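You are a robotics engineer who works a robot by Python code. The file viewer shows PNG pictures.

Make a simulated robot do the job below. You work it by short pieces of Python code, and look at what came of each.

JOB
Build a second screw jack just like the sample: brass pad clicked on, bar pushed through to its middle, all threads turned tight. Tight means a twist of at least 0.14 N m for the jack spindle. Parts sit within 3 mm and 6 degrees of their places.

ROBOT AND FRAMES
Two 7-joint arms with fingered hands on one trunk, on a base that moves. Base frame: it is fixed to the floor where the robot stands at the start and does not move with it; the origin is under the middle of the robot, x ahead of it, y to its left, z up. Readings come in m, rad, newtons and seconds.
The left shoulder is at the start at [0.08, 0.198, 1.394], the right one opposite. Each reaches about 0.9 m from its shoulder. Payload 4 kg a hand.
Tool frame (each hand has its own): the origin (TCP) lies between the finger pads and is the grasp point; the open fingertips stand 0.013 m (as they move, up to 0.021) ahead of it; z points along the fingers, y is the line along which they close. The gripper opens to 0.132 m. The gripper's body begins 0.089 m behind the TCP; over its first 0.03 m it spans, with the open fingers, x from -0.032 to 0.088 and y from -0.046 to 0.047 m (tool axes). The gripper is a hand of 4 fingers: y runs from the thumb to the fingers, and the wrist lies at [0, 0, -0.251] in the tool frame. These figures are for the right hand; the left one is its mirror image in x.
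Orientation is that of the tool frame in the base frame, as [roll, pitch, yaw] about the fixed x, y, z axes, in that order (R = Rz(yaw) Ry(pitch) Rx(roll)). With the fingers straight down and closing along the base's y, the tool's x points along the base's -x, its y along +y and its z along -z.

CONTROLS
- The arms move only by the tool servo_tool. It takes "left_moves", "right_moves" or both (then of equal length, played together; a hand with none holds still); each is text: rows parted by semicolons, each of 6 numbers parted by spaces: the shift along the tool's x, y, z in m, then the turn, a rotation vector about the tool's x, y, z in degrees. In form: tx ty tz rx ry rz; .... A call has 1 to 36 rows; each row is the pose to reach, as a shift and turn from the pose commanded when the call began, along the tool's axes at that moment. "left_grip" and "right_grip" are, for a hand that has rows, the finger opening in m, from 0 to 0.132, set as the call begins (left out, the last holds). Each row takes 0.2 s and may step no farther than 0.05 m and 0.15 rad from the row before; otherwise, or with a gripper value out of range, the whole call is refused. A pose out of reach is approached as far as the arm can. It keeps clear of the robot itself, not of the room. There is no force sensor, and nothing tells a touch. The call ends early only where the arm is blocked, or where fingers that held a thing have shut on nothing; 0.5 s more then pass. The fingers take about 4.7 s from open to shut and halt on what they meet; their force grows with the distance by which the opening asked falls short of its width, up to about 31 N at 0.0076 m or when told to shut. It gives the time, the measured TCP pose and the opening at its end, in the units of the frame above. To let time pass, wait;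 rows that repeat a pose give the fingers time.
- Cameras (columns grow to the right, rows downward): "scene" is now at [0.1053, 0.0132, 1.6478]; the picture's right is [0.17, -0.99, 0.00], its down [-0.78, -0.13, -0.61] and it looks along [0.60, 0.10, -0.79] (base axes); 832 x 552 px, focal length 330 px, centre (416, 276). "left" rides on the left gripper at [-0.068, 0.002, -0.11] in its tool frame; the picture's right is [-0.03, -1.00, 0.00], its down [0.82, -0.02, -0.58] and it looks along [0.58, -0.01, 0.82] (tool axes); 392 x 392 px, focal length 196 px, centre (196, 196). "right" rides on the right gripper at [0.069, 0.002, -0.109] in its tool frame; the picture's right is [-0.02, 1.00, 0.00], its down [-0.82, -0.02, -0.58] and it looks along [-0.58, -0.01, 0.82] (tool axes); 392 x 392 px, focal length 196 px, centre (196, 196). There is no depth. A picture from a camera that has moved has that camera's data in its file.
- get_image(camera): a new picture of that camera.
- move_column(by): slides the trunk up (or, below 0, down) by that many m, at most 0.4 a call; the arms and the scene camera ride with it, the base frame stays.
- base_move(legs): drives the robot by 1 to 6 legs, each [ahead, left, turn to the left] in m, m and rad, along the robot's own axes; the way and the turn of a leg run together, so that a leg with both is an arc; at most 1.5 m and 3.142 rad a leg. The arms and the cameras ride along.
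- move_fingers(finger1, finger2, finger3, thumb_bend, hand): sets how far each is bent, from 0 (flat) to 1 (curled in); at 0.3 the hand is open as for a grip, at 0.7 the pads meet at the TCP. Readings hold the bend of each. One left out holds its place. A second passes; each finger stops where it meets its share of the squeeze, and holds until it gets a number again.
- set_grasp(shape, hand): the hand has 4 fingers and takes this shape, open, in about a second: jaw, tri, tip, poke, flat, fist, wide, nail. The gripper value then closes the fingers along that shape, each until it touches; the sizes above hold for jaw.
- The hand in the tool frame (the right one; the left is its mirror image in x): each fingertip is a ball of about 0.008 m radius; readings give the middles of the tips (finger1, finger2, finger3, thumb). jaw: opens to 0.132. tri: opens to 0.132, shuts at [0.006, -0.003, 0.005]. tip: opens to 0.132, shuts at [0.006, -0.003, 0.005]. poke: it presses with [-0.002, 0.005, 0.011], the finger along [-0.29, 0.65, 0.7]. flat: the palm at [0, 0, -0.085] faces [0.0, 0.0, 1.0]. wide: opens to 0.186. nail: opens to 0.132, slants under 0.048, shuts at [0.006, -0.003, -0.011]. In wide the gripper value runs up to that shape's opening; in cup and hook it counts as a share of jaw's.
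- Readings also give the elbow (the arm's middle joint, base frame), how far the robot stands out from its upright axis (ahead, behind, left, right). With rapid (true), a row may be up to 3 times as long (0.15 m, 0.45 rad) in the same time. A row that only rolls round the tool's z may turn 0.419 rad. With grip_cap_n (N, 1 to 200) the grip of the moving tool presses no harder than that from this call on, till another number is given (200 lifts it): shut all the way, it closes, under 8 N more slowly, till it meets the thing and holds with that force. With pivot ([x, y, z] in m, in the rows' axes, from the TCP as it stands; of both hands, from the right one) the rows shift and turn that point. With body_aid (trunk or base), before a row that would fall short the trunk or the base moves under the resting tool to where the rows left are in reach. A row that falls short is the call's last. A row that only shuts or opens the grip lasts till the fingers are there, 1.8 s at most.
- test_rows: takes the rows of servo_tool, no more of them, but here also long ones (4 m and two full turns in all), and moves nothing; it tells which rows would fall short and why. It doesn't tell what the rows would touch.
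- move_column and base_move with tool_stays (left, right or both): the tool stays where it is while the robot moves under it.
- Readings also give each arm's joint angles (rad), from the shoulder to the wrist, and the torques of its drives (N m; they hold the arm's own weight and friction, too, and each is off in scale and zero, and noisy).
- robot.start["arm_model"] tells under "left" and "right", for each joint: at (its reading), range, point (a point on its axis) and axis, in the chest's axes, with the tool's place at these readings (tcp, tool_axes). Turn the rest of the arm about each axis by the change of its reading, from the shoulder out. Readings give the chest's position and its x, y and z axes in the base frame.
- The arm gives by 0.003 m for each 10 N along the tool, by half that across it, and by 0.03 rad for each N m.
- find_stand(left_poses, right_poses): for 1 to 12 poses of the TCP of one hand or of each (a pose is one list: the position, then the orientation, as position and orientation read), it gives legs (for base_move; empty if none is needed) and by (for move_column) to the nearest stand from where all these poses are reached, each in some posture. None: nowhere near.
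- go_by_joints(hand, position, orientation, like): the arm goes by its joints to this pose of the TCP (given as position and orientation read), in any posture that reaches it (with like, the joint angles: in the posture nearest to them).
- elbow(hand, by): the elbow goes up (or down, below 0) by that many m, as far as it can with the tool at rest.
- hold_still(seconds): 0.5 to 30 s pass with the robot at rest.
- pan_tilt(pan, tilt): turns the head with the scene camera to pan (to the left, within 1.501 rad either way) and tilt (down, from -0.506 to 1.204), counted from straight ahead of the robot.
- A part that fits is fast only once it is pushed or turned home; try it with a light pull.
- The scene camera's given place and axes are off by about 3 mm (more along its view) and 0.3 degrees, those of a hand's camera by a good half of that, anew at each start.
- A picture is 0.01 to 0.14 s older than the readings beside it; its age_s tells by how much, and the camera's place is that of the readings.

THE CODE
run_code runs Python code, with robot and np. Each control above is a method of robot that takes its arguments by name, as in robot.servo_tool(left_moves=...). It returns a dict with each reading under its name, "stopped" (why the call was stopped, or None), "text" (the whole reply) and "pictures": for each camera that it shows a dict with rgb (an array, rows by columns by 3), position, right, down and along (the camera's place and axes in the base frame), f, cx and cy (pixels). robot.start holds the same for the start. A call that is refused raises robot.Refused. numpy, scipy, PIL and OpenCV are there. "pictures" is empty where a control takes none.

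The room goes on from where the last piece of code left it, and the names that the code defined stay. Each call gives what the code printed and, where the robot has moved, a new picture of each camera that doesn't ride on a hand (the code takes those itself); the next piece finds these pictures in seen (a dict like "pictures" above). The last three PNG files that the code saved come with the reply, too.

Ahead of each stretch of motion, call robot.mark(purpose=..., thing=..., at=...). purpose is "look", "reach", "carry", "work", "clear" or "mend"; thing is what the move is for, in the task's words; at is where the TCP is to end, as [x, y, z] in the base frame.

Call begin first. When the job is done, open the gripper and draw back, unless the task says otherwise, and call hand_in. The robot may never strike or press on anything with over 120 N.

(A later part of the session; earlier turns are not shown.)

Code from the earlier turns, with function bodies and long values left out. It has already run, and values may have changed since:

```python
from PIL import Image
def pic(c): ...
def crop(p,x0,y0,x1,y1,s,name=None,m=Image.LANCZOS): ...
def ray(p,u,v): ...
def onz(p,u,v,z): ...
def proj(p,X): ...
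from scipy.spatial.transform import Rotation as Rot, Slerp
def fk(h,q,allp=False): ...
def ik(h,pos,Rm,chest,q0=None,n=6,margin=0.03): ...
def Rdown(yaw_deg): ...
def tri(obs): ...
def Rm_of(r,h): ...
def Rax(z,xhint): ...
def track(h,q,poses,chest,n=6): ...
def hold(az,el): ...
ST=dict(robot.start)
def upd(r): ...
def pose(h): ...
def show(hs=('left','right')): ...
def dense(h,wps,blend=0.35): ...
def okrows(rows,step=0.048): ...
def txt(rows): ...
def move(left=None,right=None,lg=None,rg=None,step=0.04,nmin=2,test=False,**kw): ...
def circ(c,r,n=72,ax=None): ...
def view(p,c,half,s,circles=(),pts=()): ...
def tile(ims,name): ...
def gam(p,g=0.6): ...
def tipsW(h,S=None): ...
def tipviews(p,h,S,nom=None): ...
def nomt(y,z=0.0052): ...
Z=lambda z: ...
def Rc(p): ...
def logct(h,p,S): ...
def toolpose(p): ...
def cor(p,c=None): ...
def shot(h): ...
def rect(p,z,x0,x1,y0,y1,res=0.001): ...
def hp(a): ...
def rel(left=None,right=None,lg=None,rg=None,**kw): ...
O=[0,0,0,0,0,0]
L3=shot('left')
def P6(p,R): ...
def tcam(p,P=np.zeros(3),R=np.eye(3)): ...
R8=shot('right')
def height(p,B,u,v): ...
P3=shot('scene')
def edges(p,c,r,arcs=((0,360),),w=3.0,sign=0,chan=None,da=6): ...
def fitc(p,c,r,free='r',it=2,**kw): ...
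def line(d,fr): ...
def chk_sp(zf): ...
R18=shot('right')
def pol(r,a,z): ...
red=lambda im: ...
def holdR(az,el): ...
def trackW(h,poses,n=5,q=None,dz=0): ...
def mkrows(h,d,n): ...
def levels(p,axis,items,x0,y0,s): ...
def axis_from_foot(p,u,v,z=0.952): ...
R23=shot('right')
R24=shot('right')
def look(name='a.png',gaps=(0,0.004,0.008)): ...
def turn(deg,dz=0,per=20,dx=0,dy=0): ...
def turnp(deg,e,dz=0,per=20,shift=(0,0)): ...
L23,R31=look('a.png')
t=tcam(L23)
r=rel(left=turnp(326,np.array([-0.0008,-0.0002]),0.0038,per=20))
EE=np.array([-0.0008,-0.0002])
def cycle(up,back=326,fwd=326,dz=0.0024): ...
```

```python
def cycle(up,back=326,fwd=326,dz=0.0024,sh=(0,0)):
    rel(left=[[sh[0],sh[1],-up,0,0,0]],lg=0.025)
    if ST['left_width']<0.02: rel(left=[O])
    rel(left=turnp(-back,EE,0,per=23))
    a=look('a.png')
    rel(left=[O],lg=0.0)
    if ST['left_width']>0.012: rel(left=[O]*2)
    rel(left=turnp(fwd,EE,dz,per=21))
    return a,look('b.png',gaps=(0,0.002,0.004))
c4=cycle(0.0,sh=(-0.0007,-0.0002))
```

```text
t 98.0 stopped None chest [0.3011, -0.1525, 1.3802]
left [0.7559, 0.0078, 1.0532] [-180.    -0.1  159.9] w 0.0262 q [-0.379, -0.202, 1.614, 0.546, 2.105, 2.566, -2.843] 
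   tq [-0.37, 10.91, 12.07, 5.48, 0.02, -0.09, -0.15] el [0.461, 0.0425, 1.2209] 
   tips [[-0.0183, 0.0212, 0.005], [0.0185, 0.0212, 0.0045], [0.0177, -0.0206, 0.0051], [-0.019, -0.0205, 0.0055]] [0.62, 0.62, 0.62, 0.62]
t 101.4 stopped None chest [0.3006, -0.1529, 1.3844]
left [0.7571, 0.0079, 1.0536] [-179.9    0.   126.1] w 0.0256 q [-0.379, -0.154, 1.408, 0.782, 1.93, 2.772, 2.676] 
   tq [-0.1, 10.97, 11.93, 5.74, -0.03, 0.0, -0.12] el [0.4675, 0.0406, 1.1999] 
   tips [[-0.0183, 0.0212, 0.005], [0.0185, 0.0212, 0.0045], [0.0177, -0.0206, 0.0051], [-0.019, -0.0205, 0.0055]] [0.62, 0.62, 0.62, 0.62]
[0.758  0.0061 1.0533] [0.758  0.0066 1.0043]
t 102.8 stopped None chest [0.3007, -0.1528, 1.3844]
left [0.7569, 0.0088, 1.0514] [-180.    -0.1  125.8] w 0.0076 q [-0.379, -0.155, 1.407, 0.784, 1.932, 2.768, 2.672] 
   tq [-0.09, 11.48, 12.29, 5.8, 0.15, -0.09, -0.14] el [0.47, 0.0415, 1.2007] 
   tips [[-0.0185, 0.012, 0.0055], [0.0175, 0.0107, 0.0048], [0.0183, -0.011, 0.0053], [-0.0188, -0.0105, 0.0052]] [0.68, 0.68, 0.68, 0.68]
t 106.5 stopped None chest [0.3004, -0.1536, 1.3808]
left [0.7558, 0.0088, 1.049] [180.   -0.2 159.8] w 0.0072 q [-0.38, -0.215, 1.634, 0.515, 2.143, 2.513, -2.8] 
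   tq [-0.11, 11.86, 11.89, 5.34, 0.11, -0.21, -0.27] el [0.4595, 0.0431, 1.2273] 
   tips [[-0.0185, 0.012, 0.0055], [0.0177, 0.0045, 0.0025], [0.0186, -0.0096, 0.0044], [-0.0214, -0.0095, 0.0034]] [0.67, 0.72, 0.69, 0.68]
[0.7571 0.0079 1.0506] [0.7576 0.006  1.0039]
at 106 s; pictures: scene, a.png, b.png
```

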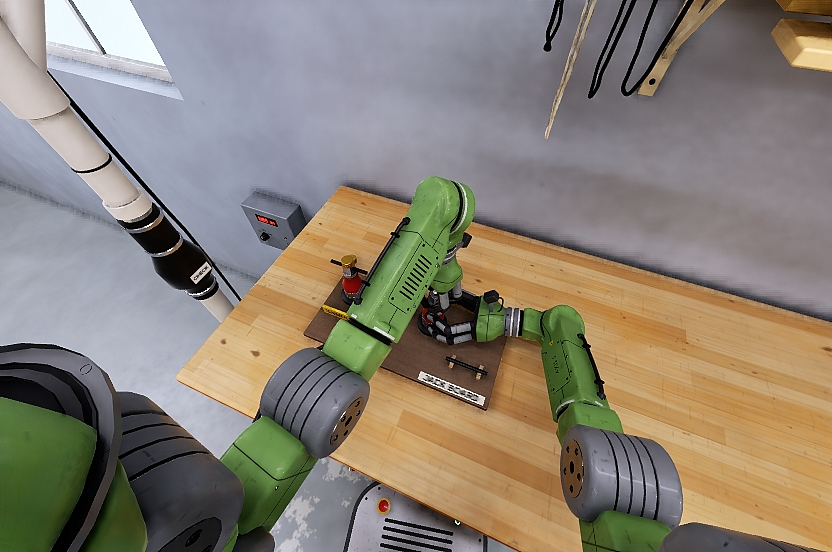

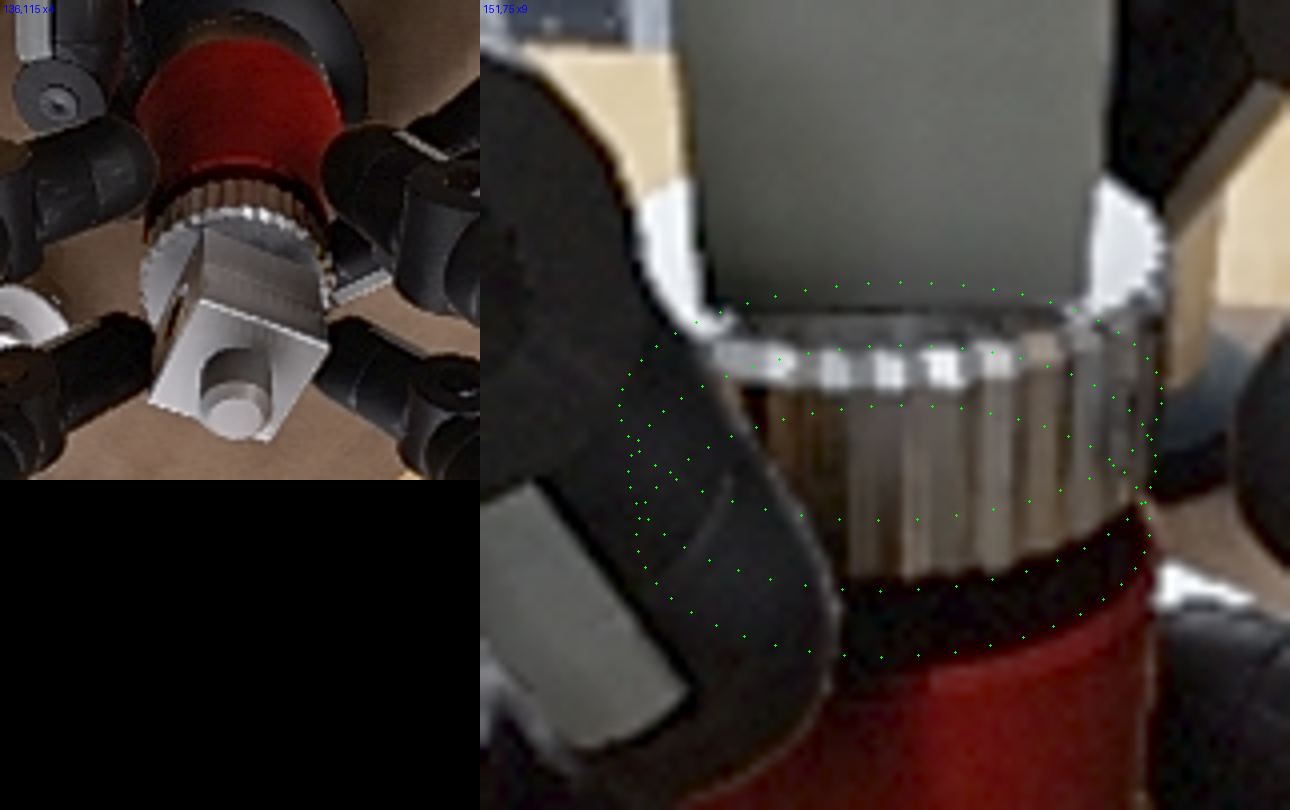

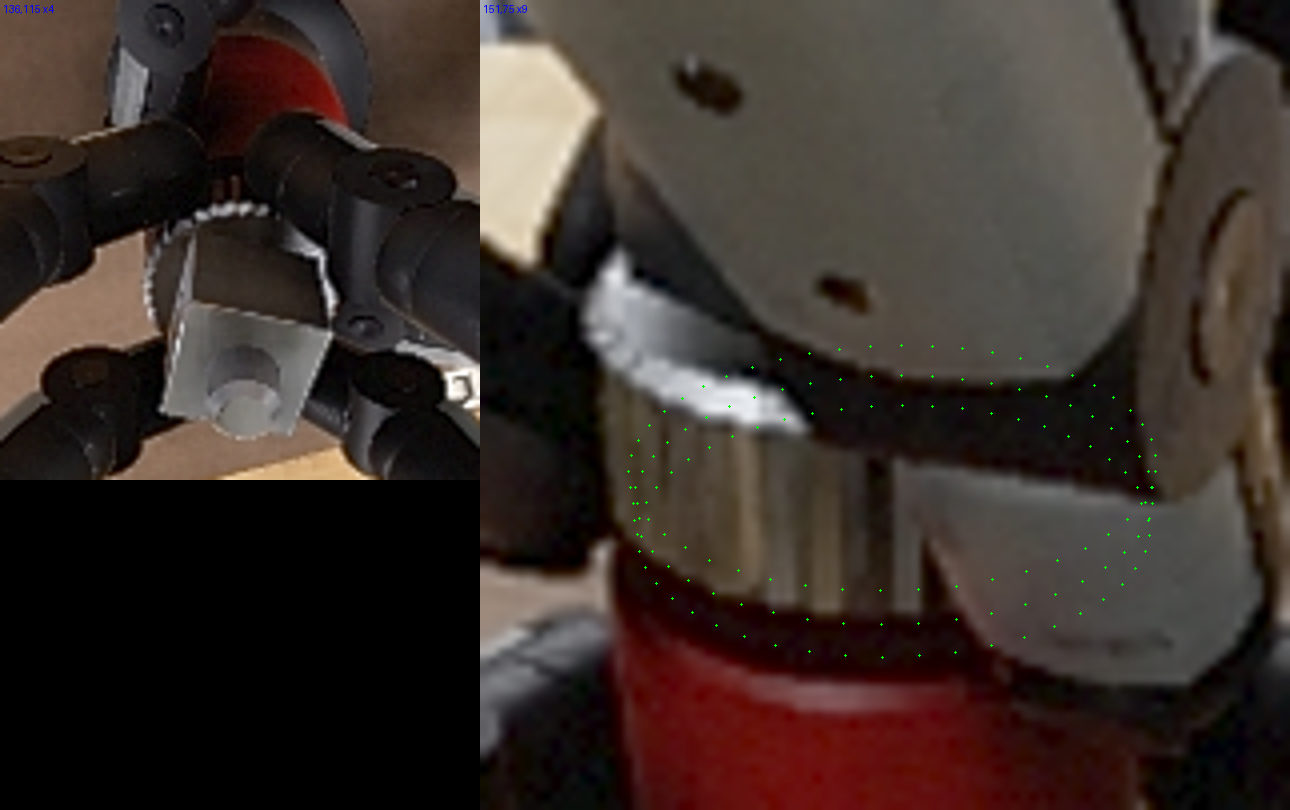

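```python
tile([crop(gam(p,.7),200,0,240,75,13,m=Image.BICUBIC) for p in (R23,R24)],'a.png')
```

```text
at 106 s; pictures: a.png
```

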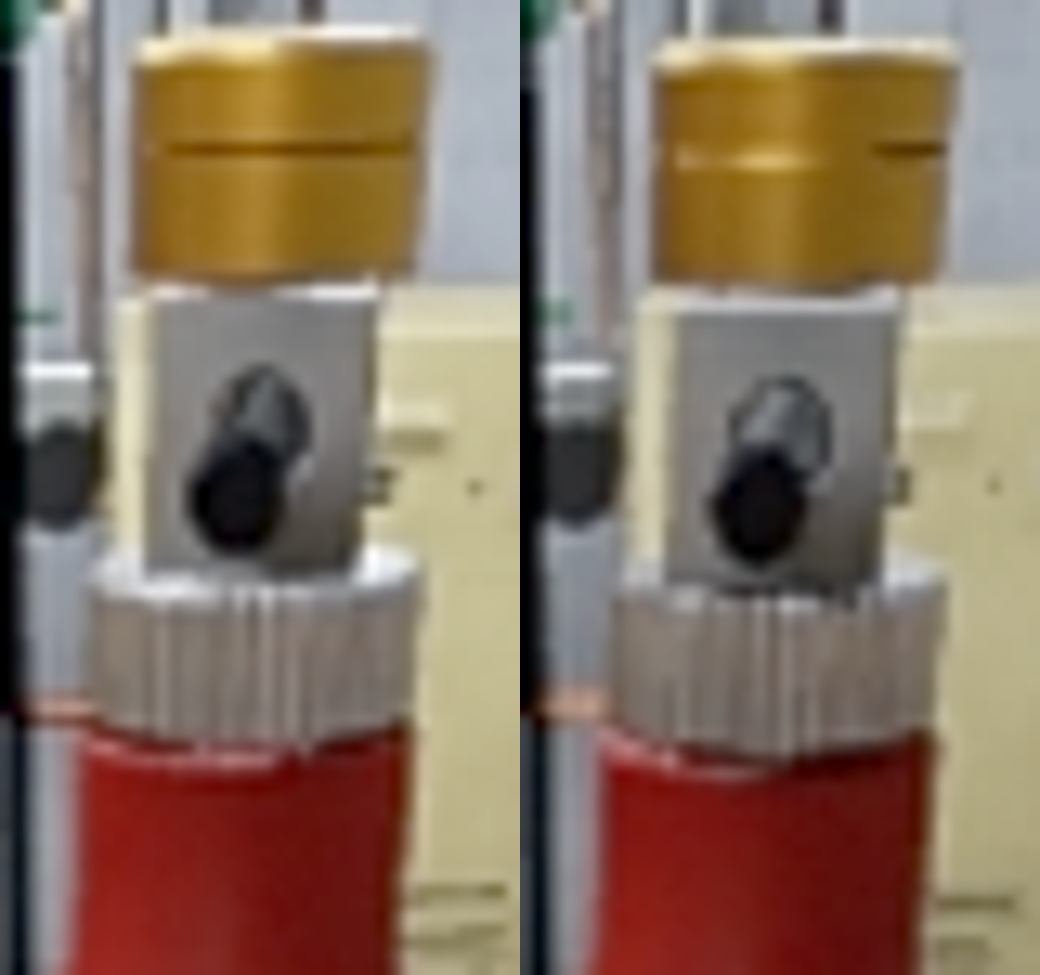

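```python
c5=cycle(0.0005,fwd=105,dz=0.0007,sh=(0.0,0.0))
```

```text
t 107.7 stopped None chest [0.3004, -0.1537, 1.3807]
left [0.7558, 0.0085, 1.0493] [180.   -0.2 160.1] w 0.0248 q [-0.38, -0.211, 1.634, 0.511, 2.143, 2.517, -2.8] 
   tq [-0.23, 11.47, 12.1, 5.23, -0.01, -0.04, -0.13] el [0.4595, 0.0431, 1.2273] 
   tips [[-0.0187, 0.0204, 0.006], [0.0181, 0.0213, 0.0049], [0.0178, -0.0208, 0.0045], [-0.0182, -0.0214, 0.0053]] [0.62, 0.62, 0.62, 0.63]
t 111.2 stopped None chest [0.3002, -0.1536, 1.3875]
left [0.7562, 0.0088, 1.0489] [-179.9   -0.4  125.8] w 0.0245 q [-0.38, -0.122, 1.306, 0.88, 1.824, 2.88, 2.569] 
   tq [-0.32, 12.17, 12.26, 5.5, 0.03, -0.12, -0.09] el [0.4709, 0.0409, 1.1931] 
   tips [[-0.0187, 0.0204, 0.006], [0.0181, 0.0213, 0.0049], [0.0178, -0.0208, 0.0045], [-0.0182, -0.0214, 0.0053]] [0.62, 0.62, 0.62, 0.63]
[0.7564 0.0077 1.0503] [0.7572 0.006  1.0037]
t 113.1 stopped None chest [0.3, -0.1537, 1.3875]
left [0.757, 0.0092, 1.0493] [-180.    -0.2  126.1] w 0.007 q [-0.377, -0.124, 1.299, 0.89, 1.827, 2.88, 2.571] 
   tq [-0.76, 12.32, 12.46, 5.71, 0.55, 0.43, -0.04] el [0.4703, 0.043, 1.1905] 
   tips [[-0.0182, 0.0127, 0.0057], [0.0181, 0.0072, 0.005], [0.0178, -0.0079, 0.0053], [-0.0191, -0.0124, 0.0056]] [0.67, 0.7, 0.7, 0.67]
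t 114.6 stopped None chest [0.3009, -0.1529, 1.3848]
left [0.7595, 0.007, 1.0492] [-179.9   -0.1   20.7] w 0.0059 q [-0.38, -0.197, 1.541, 0.627, 2.089, 2.581, 1.0] 
   tq [-1.47, 10.47, 12.49, 5.23, 0.44, 0.47, -0.28] el [0.4637, 0.0426, 1.2164] 
   tips [[-0.0179, 0.0143, 0.0054], [0.0178, 0.0036, 0.0033], [0.0175, -0.0068, 0.0053], [-0.0203, -0.0109, 0.0047]] [0.66, 0.72, 0.71, 0.67]
[0.7577 0.0059 1.0497] [0.7572 0.0063 1.0037]
at 115 s; pictures: scene, a.png, b.png
```

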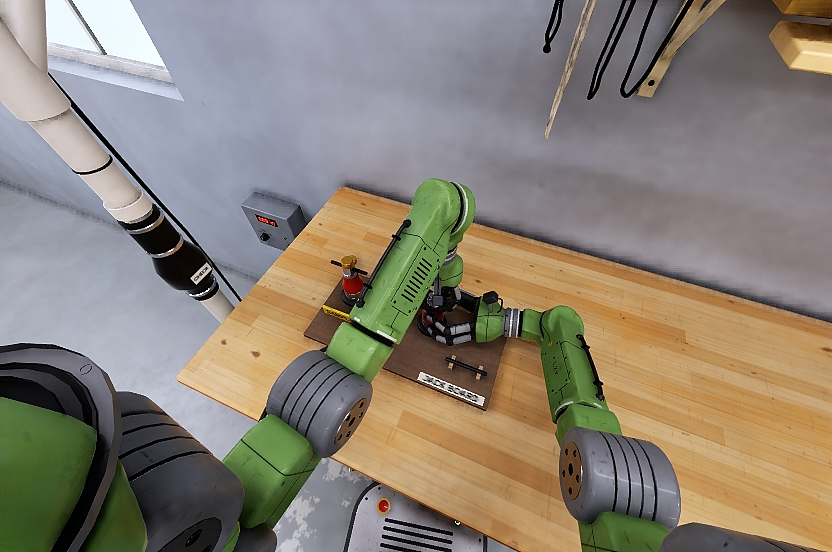

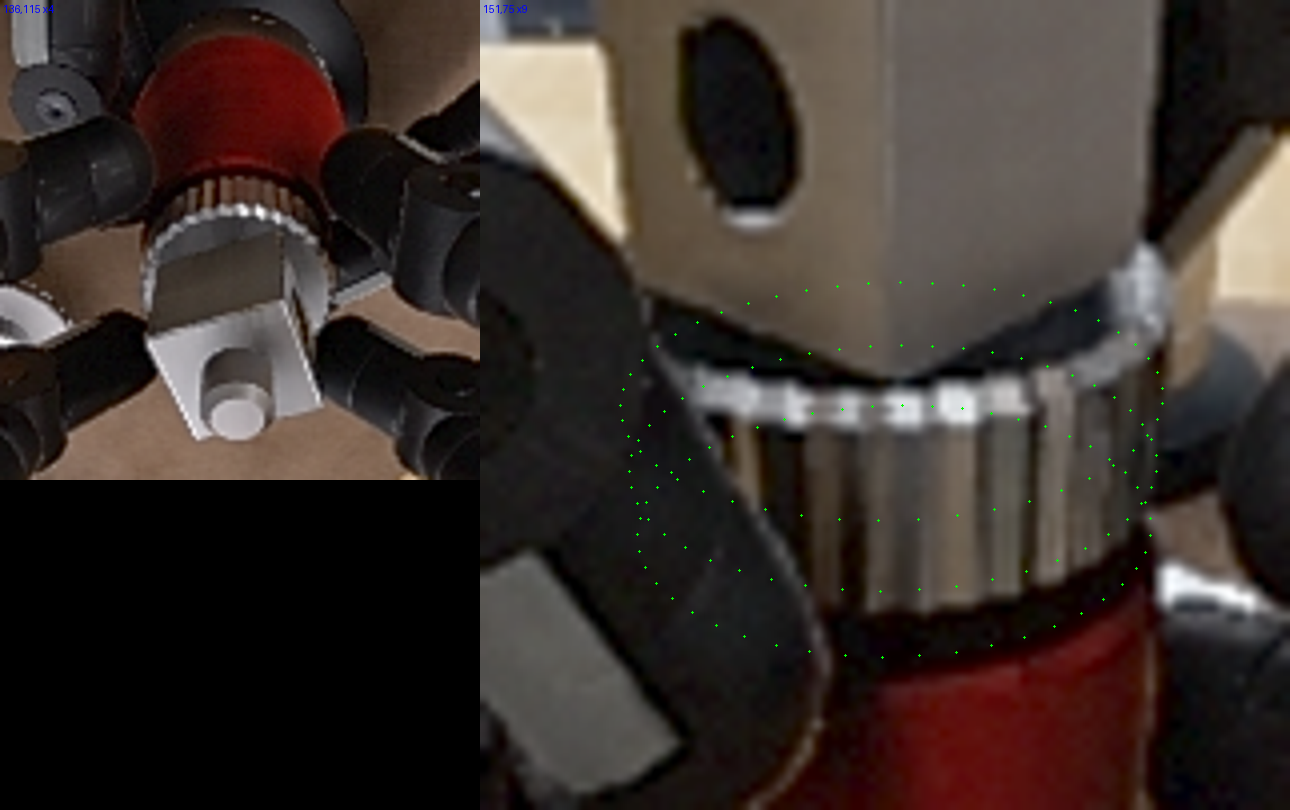

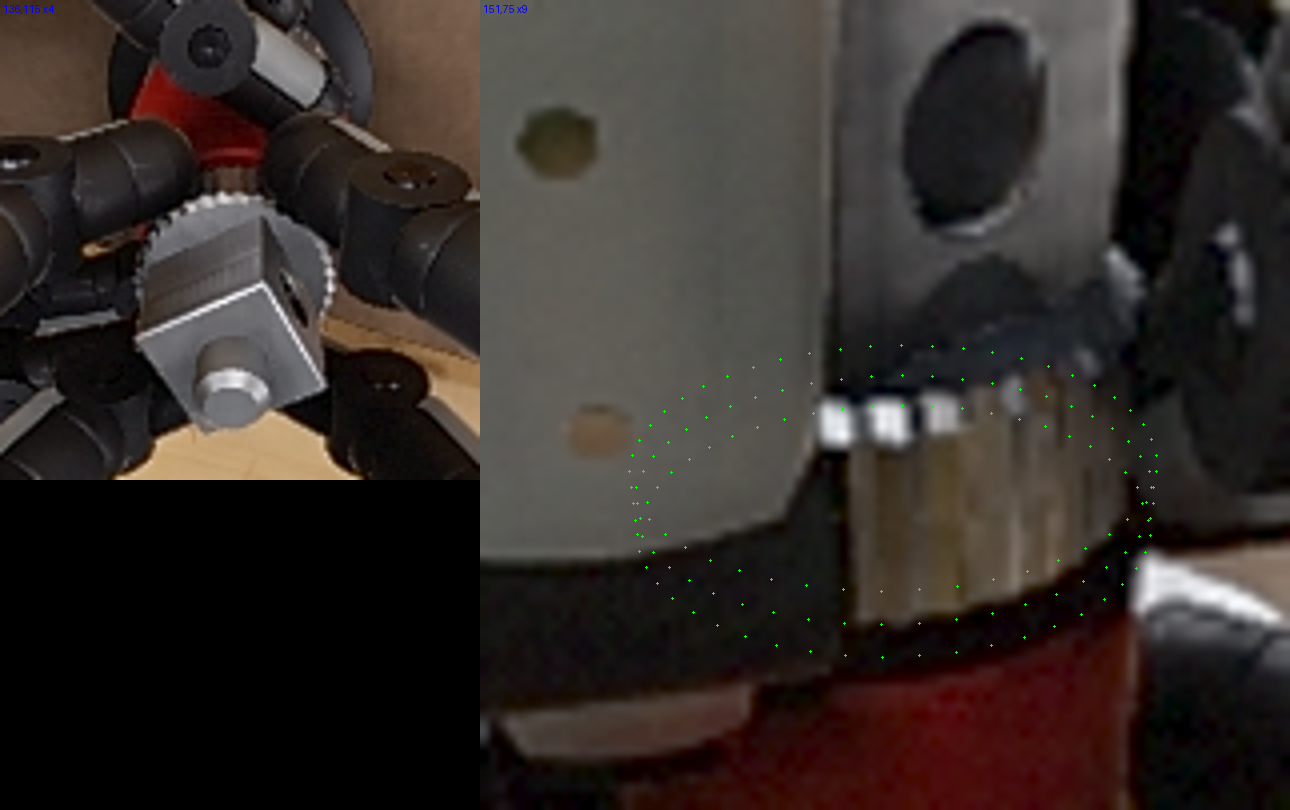

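```python
rel(left=[[0,0,-0.001,0,0,0]],lg=0.025)
if ST['left_width']<0.02: rel(left=[O])
rel(left=turnp(-103,EE,-0.0027,per=23))
L25,R33=look('a.png',gaps=(0,0.002,0.004))
view(gam(L25,.7),(196,195),40,12).save('b.png')
crop(gam(R33,.8),0,0,392,392,2.5,'r.png')
c=fitc(tcam(L25),[0,0,0.001],0.0155,sign=-1,arcs=((95,265),))
```

```text
t 115.3 stopped None chest [0.3005, -0.1529, 1.385]
left [0.7583, 0.0093, 1.0508] [-179.7    0.1   20.9] w 0.0091 q [-0.38, -0.19, 1.541, 0.62, 2.084, 2.587, 0.997] 
   tq [-0.64, 12.14, 12.93, 5.34, 0.15, 0.36, -0.2] el [0.4604, 0.0419, 1.219] 
   tips [[-0.018, 0.0174, 0.0059], [0.0186, 0.0052, 0.0031], [0.018, -0.0103, 0.0048], [-0.0205, -0.0125, 0.0048]] [0.64, 0.72, 0.69, 0.67]
t 116.1 stopped None chest [0.3006, -0.1535, 1.3847]
left [0.7584, 0.0085, 1.0512] [-179.7    0.1   21. ] w 0.0256 q [-0.379, -0.188, 1.543, 0.616, 2.084, 2.59, 0.997] 
   tq [-0.42, 11.77, 12.04, 5.56, 0.02, -0.04, -0.1] el [0.4604, 0.0419, 1.219] 
   tips [[-0.0177, 0.0213, 0.0053], [0.0177, 0.0211, 0.0051], [0.0179, -0.0199, 0.0058], [-0.0188, -0.0212, 0.0048]] [0.62, 0.62, 0.63, 0.62]
t 117.7 stopped None chest [0.3006, -0.1535, 1.3847]
left [0.7579, 0.0089, 1.0542] [-179.7   -0.3  123.9] w 0.0256 q [-0.379, -0.14, 1.386, 0.801, 1.883, 2.819, 2.594] 
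   tq [-0.47, 12.11, 11.85, 5.38, -0.11, 0.05, -0.09] el [0.4694, 0.044, 1.1977] 
   tips [[-0.0177, 0.0213, 0.0053], [0.0177, 0.0211, 0.0051], [0.0179, -0.0199, 0.0058], [-0.0188, -0.0212, 0.0048]] [0.62, 0.62, 0.62, 0.62]
[0.7563 0.0078 1.0536] [0.7569 0.0054 1.0041]
fit [-0.1  -1.35  1.  ] r 15.40 res 0.18
at 118 s; pictures: scene, a.png, b.png, r.png
```

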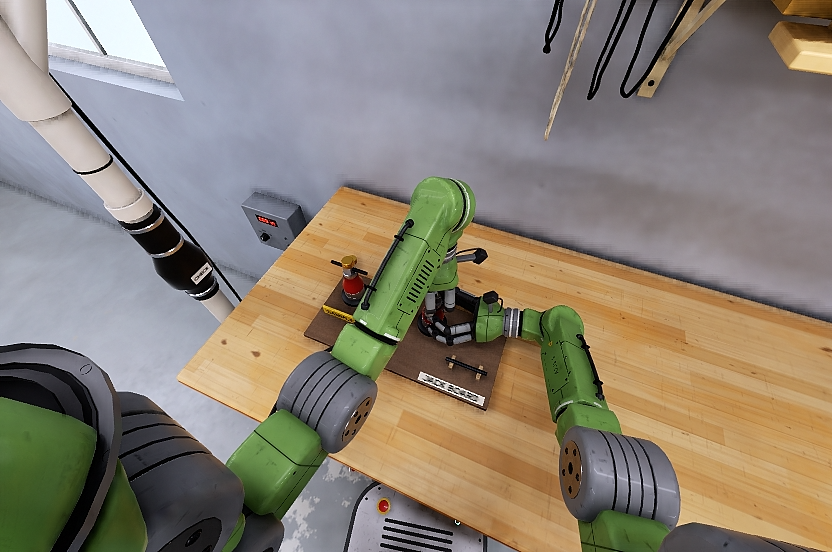

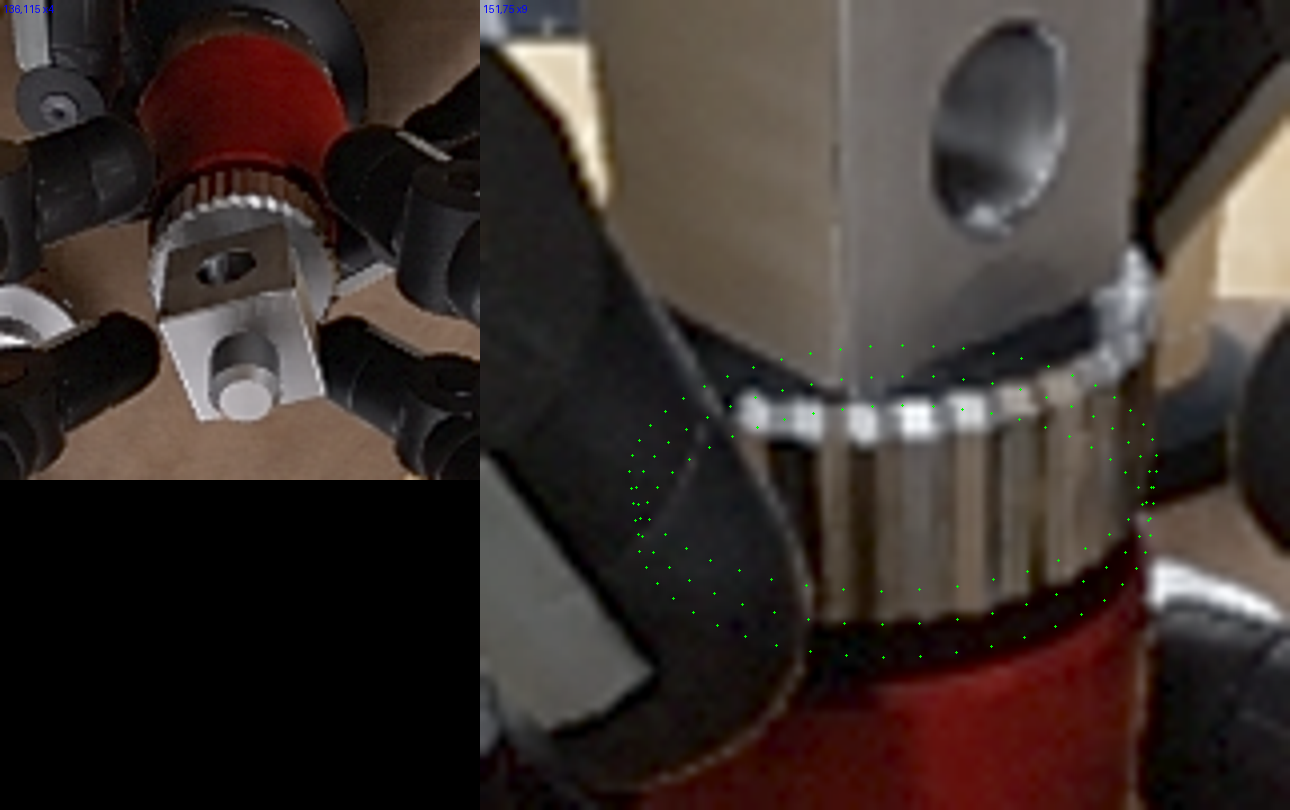

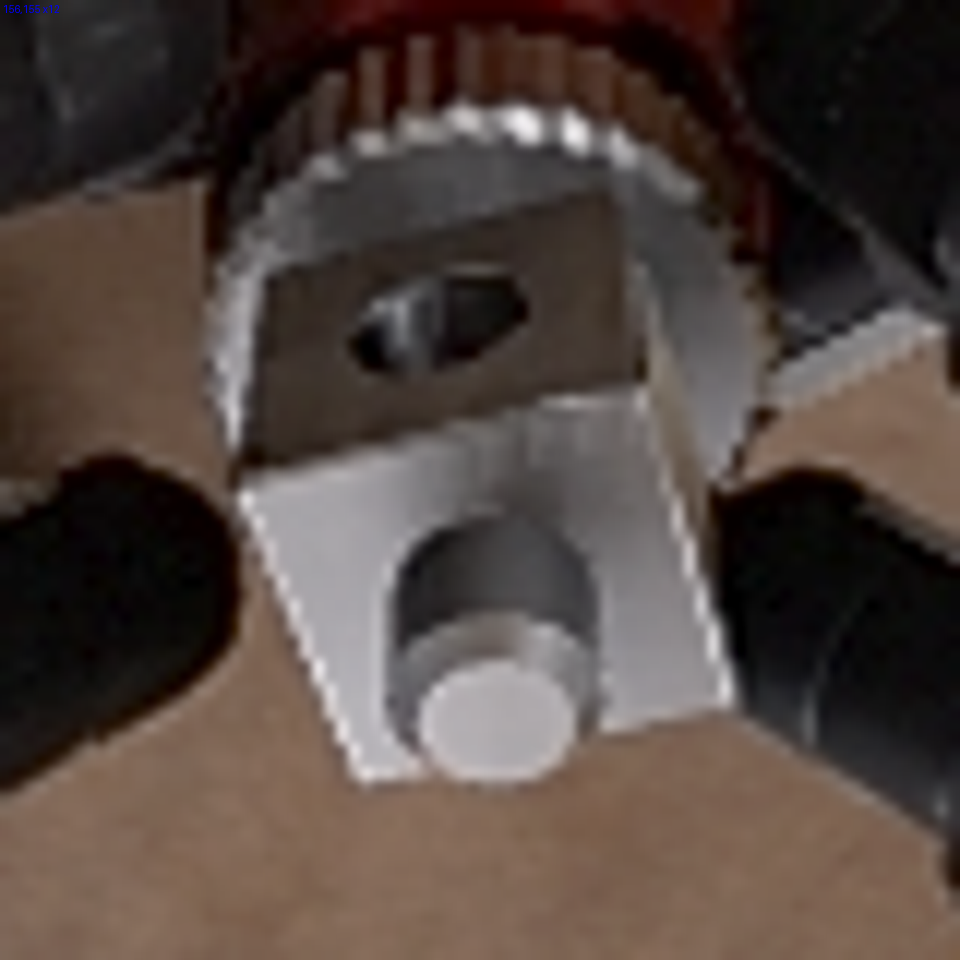

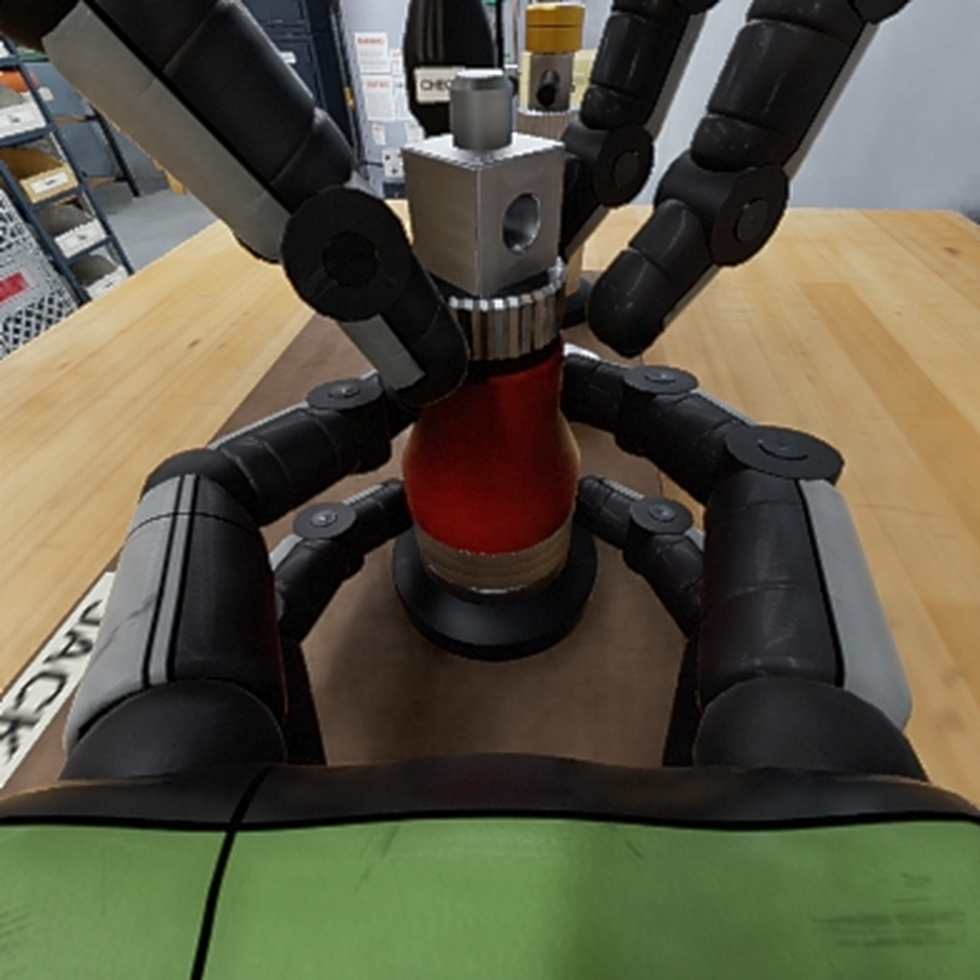

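```python
t=tcam(L25)
cs=np.array([onz(t,156+u/12,155+v/12,-0.0175) for u,v in [(234,478),(648,380),(742,707),(362,787)]]);print(cs,cs.mean(0),[np.linalg.norm(cs[i]-cs[i-1]) for i in range(4)])
n=(cs[2]+cs[3]-cs[0]-cs[1]);n=pose('left')[1]@n;print('hole az',np.degrees(np.arctan2(n[1],n[0])))
# finger knuckles
print('left PIP',onz(dict(tcam(L3),**{k:tcam(L3)[k][[2,1,0]] for k in('position','right','down','along')}),215/2.5,460/2.5,-0.029)[::-1])
tr=tcam(R24);sw=dict(tr,**{k:tr[k][[2,1,0]] for k in('position','right','down','along')})
print('right PIP',onz(sw,790/2.5,453/2.5,0.029)[::-1],'edge',onz(sw,847/2.5,458/2.5,0.029)[::-1],'DIP',onz(sw,665/2.5,378/2.5,0.027)[::-1])
P4=shot('scene')
tile([view(gam(P3,.8),(468,365),30,10),view(gam(P4,.8),(468,355),30,10)],'a.png')
tile([view(gam(R18,.6),(268,250),20,15),view(gam(R8,.6),(175,20),30,10)],'b.png')
```

```text
[[-0.005   0.0109 -0.0175]
 [-0.0109 -0.0082 -0.0175]
 [ 0.0085 -0.0143 -0.0175]
 [ 0.0144  0.0049 -0.0175]] [ 0.0017 -0.0017 -0.0175] [np.float64(0.020258859396491025), np.float64(0.01999650892053053), np.float64(0.02031625332076835), np.float64(0.020080988852488737)]
hole az 141.11165689104263
left PIP [-0.029   0.0409 -0.046 ]
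right PIP [ 0.029   0.045  -0.0476] edge [ 0.029   0.0523 -0.0493] DIP [ 0.027   0.0367 -0.0141]
at 118 s; pictures: a.png, b.png
```

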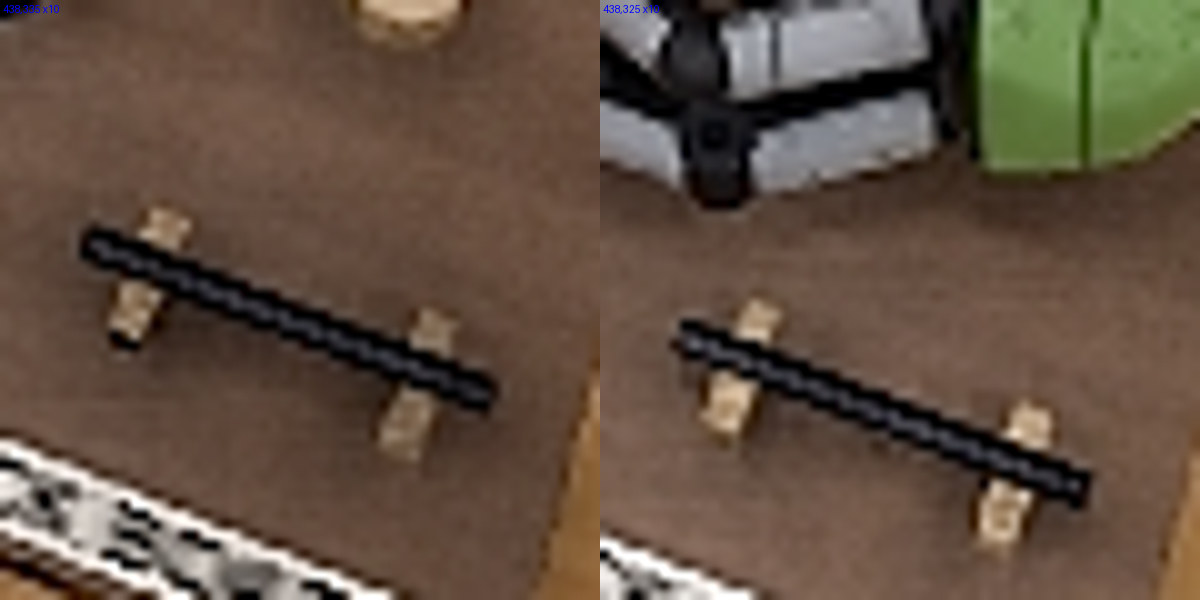

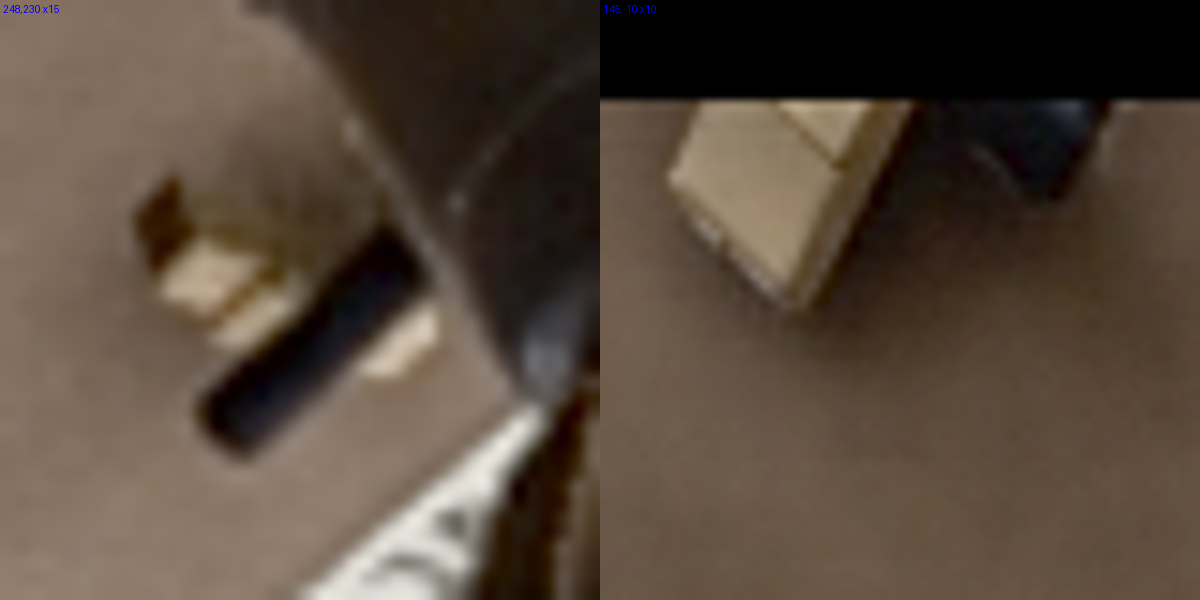

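```python
bias=np.array([0.0038,0.0022,0])
BL=onz(P3,446.3,359.3,0.972)-bias;BR=onz(P3,487.6,374.7,0.972)-bias;print(BL,BR,np.linalg.norm(BL-BR),np.degrees(np.arctan2(*(BL-BR)[1::-1])))
P3b=dict(P3,position=P3['position']-bias)
print(tri([(P3b,446.3,359.3),(R18,248+222/15,230+432/15)]))
def fs(**k): return robot.find_stand(**k)['text'].replace('\n',' ')
for tilt in (0,10,20,30):
    R=Rot.from_euler('y',-tilt,degrees=True).as_matrix()@Rdown(90)
    print('pick tilt',tilt,R[:,2],[fs(left_poses=[P6((0.69,-0.118,z),R)]) for z in (0.976,1.03,1.066)])
for x in (0.67,0.69,0.71,0.73): print(x,fs(left_poses=[P6((x,0.0,1.066),Rdown(15))]))
for az in (115,125): print(az,fs(right_poses=[P6((0.757,0.005,1.004),holdR(az,10))]))
```

```text
[ 0.6815 -0.0534  0.972 ] [ 0.6861 -0.1436  0.972 ] 0.0903770205200868 92.92006942615137
(array([ 0.6857, -0.0519,  0.9632]), [array([-0.21, -0.29]), array([ 0.42, -0.29])])
pick tilt 0 [ 0. -0. -1.] ['legs: [] by: 0.0', 'legs: [] by: 0.0', 'legs: [] by: 0.0']
pick tilt 10 [ 0.1736 -0.     -0.9848] ['legs: [] by: 0.0', 'legs: [] by: 0.0', 'legs: [] by: 0.0']
pick tilt 20 [ 0.342  -0.     -0.9397] ['legs: [] by: 0.0', 'legs: [] by: 0.0', 'legs: [] by: 0.0']
pick tilt 30 [ 0.5   -0.    -0.866] ['legs: [] by: 0.0', 'legs: [] by: 0.0', 'legs: [] by: 0.0']
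0.67 legs: [[0.0, 0.075, 0.0]] by: 0.0
0.69 legs: [[0.0, 0.075, 0.0]] by: 0.0
0.71 legs: [] by: 0.0
0.73 legs: [] by: 0.0
115 legs: [] by: -0.1
125 legs: [[0.075, 0.0, 0.0]] by: -0.1
at 118 s; pictures: scene
```

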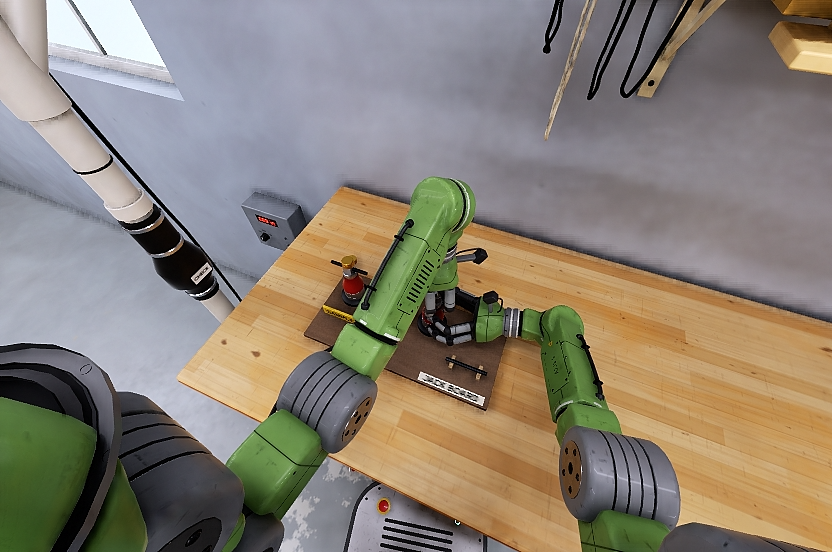

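```python
Pr,Rr=pose('right');Jc=np.array([0.7565,0.009,Pr[2]])
for d,a in [((0,0),12),((0,0),22),((0.02,0.02),0),((0.02,0.02),10)]:
    Q=Rot.from_euler('z',a,degrees=True).as_matrix();w=[(Jc+Q@(Pr-Jc)+[d[0],d[1],0],Q@Rr)]
    print(d,a);move(right=w,test=True,nmin=4);trackW('right',w)
```

```text
(0, 0) 12
4 rows: every row is in reach
right fingertips at the last pose, as now bent (base frame): [[0.774, 0.021, 1.021], [0.784, 0.018, 0.985], [0.732, -0.004, 0.985], [0.735, 0.006, 1.02]]
right [ 0.4828  0.0349 -0.3797] worst 0.0010 [ 0.03 -0.06  1.25  0.04  2.02 -2.02  0.3 ]
(0, 0) 22
4 rows: every row is in reach
right fingertips at the last pose, as now bent (base frame): [[0.772, 0.024, 1.021], [0.782, 0.023, 0.985], [0.734, -0.008, 0.985], [0.736, 0.002, 1.02]]
right [ 0.4834  0.0349 -0.3797] worst 0.0019 [ 0.01  0.19  0.99  0.04  2.08 -2.23  0.38]
(0.02, 0.02) 0
4 rows: every row is in reach
right fingertips at the last pose, as now bent (base frame): [[0.796, 0.038, 1.021], [0.805, 0.033, 0.985], [0.749, 0.022, 0.985], [0.755, 0.03, 1.02]]
right [ 0.5067  0.0492 -0.3797] worst 0.0001 [-0.   -0.22  1.4   0.03  1.95 -1.71  0.18]
(0.02, 0.02) 10
4 rows: every row is in reach
right fingertips at the last pose, as now bent (base frame): [[0.794, 0.041, 1.021], [0.804, 0.037, 0.985], [0.751, 0.017, 0.985], [0.755, 0.026, 1.02]]
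right [ 0.5072  0.049  -0.3797] worst 0.0013 [-0.    0.02  1.17  0.04  1.99 -1.93  0.27]
at 118 s; pictures: scene
```

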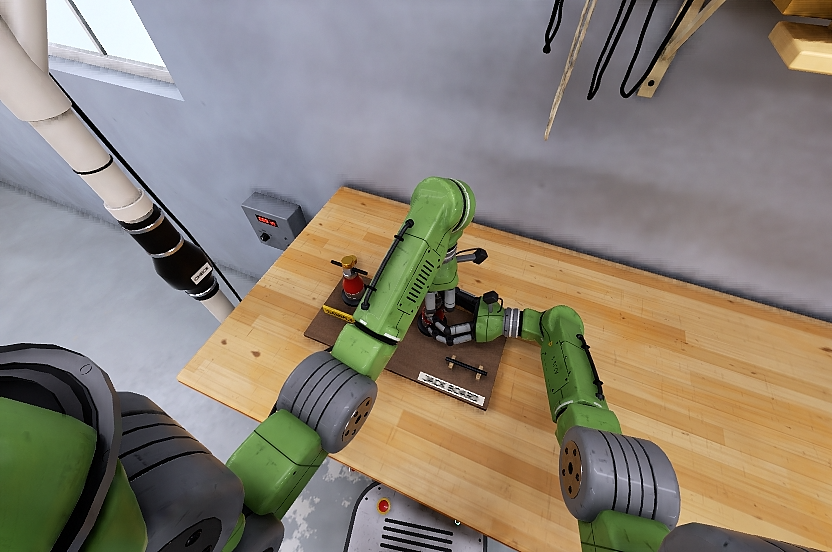

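```python
rel(left=[[-0.0003,-0.0008,0,0,0,0],[-0.0003,-0.0008,0,0,0,0]],lg=0.0)
if ST['left_width']>0.012: rel(left=[O])
rel(left=turnp(296,EE,0.0012,per=21))
L26,R34=look('b.png',gaps=(0,0.002,0.004))
view(gam(L26,.7),(196,195),40,12).save('a.png')
```

```text
t 119.2 stopped None chest [0.301, -0.1535, 1.3847]
left [0.757, 0.0084, 1.0524] [-179.9   -0.2  124. ] w 0.0101 q [-0.379, -0.141, 1.381, 0.808, 1.885, 2.817, 2.597] 
   tq [-0.06, 12.2, 12.67, 6.03, 0.1, -0.11, -0.14] el [0.4733, 0.0427, 1.1961] 
   tips [[-0.0183, 0.0118, 0.0049], [0.018, 0.0081, 0.0035], [0.0178, -0.0092, 0.0037], [-0.0194, -0.0104, 0.0034]] [0.68, 0.71, 0.7, 0.67]
t 122.7 stopped None chest [0.2998, -0.1517, 1.3816]
left [0.7552, 0.0078, 1.0522] [ 179.9    0.2 -172.1] w 0.0085 q [-0.382, -0.209, 1.587, 0.59, 2.094, 2.576, -2.358] 
   tq [-1.22, 10.99, 12.77, 6.12, 0.69, 0.44, -0.32] el [0.4564, 0.0436, 1.2163] 
   tips [[-0.0183, 0.0118, 0.0049], [0.0176, 0.0065, 0.0042], [0.0178, -0.0092, 0.0037], [-0.0199, -0.0098, 0.004]] [0.68, 0.71, 0.7, 0.67]
[0.7553 0.0073 1.0521] [0.757  0.006  1.0057]
at 123 s; pictures: scene, b.png, a.png
```

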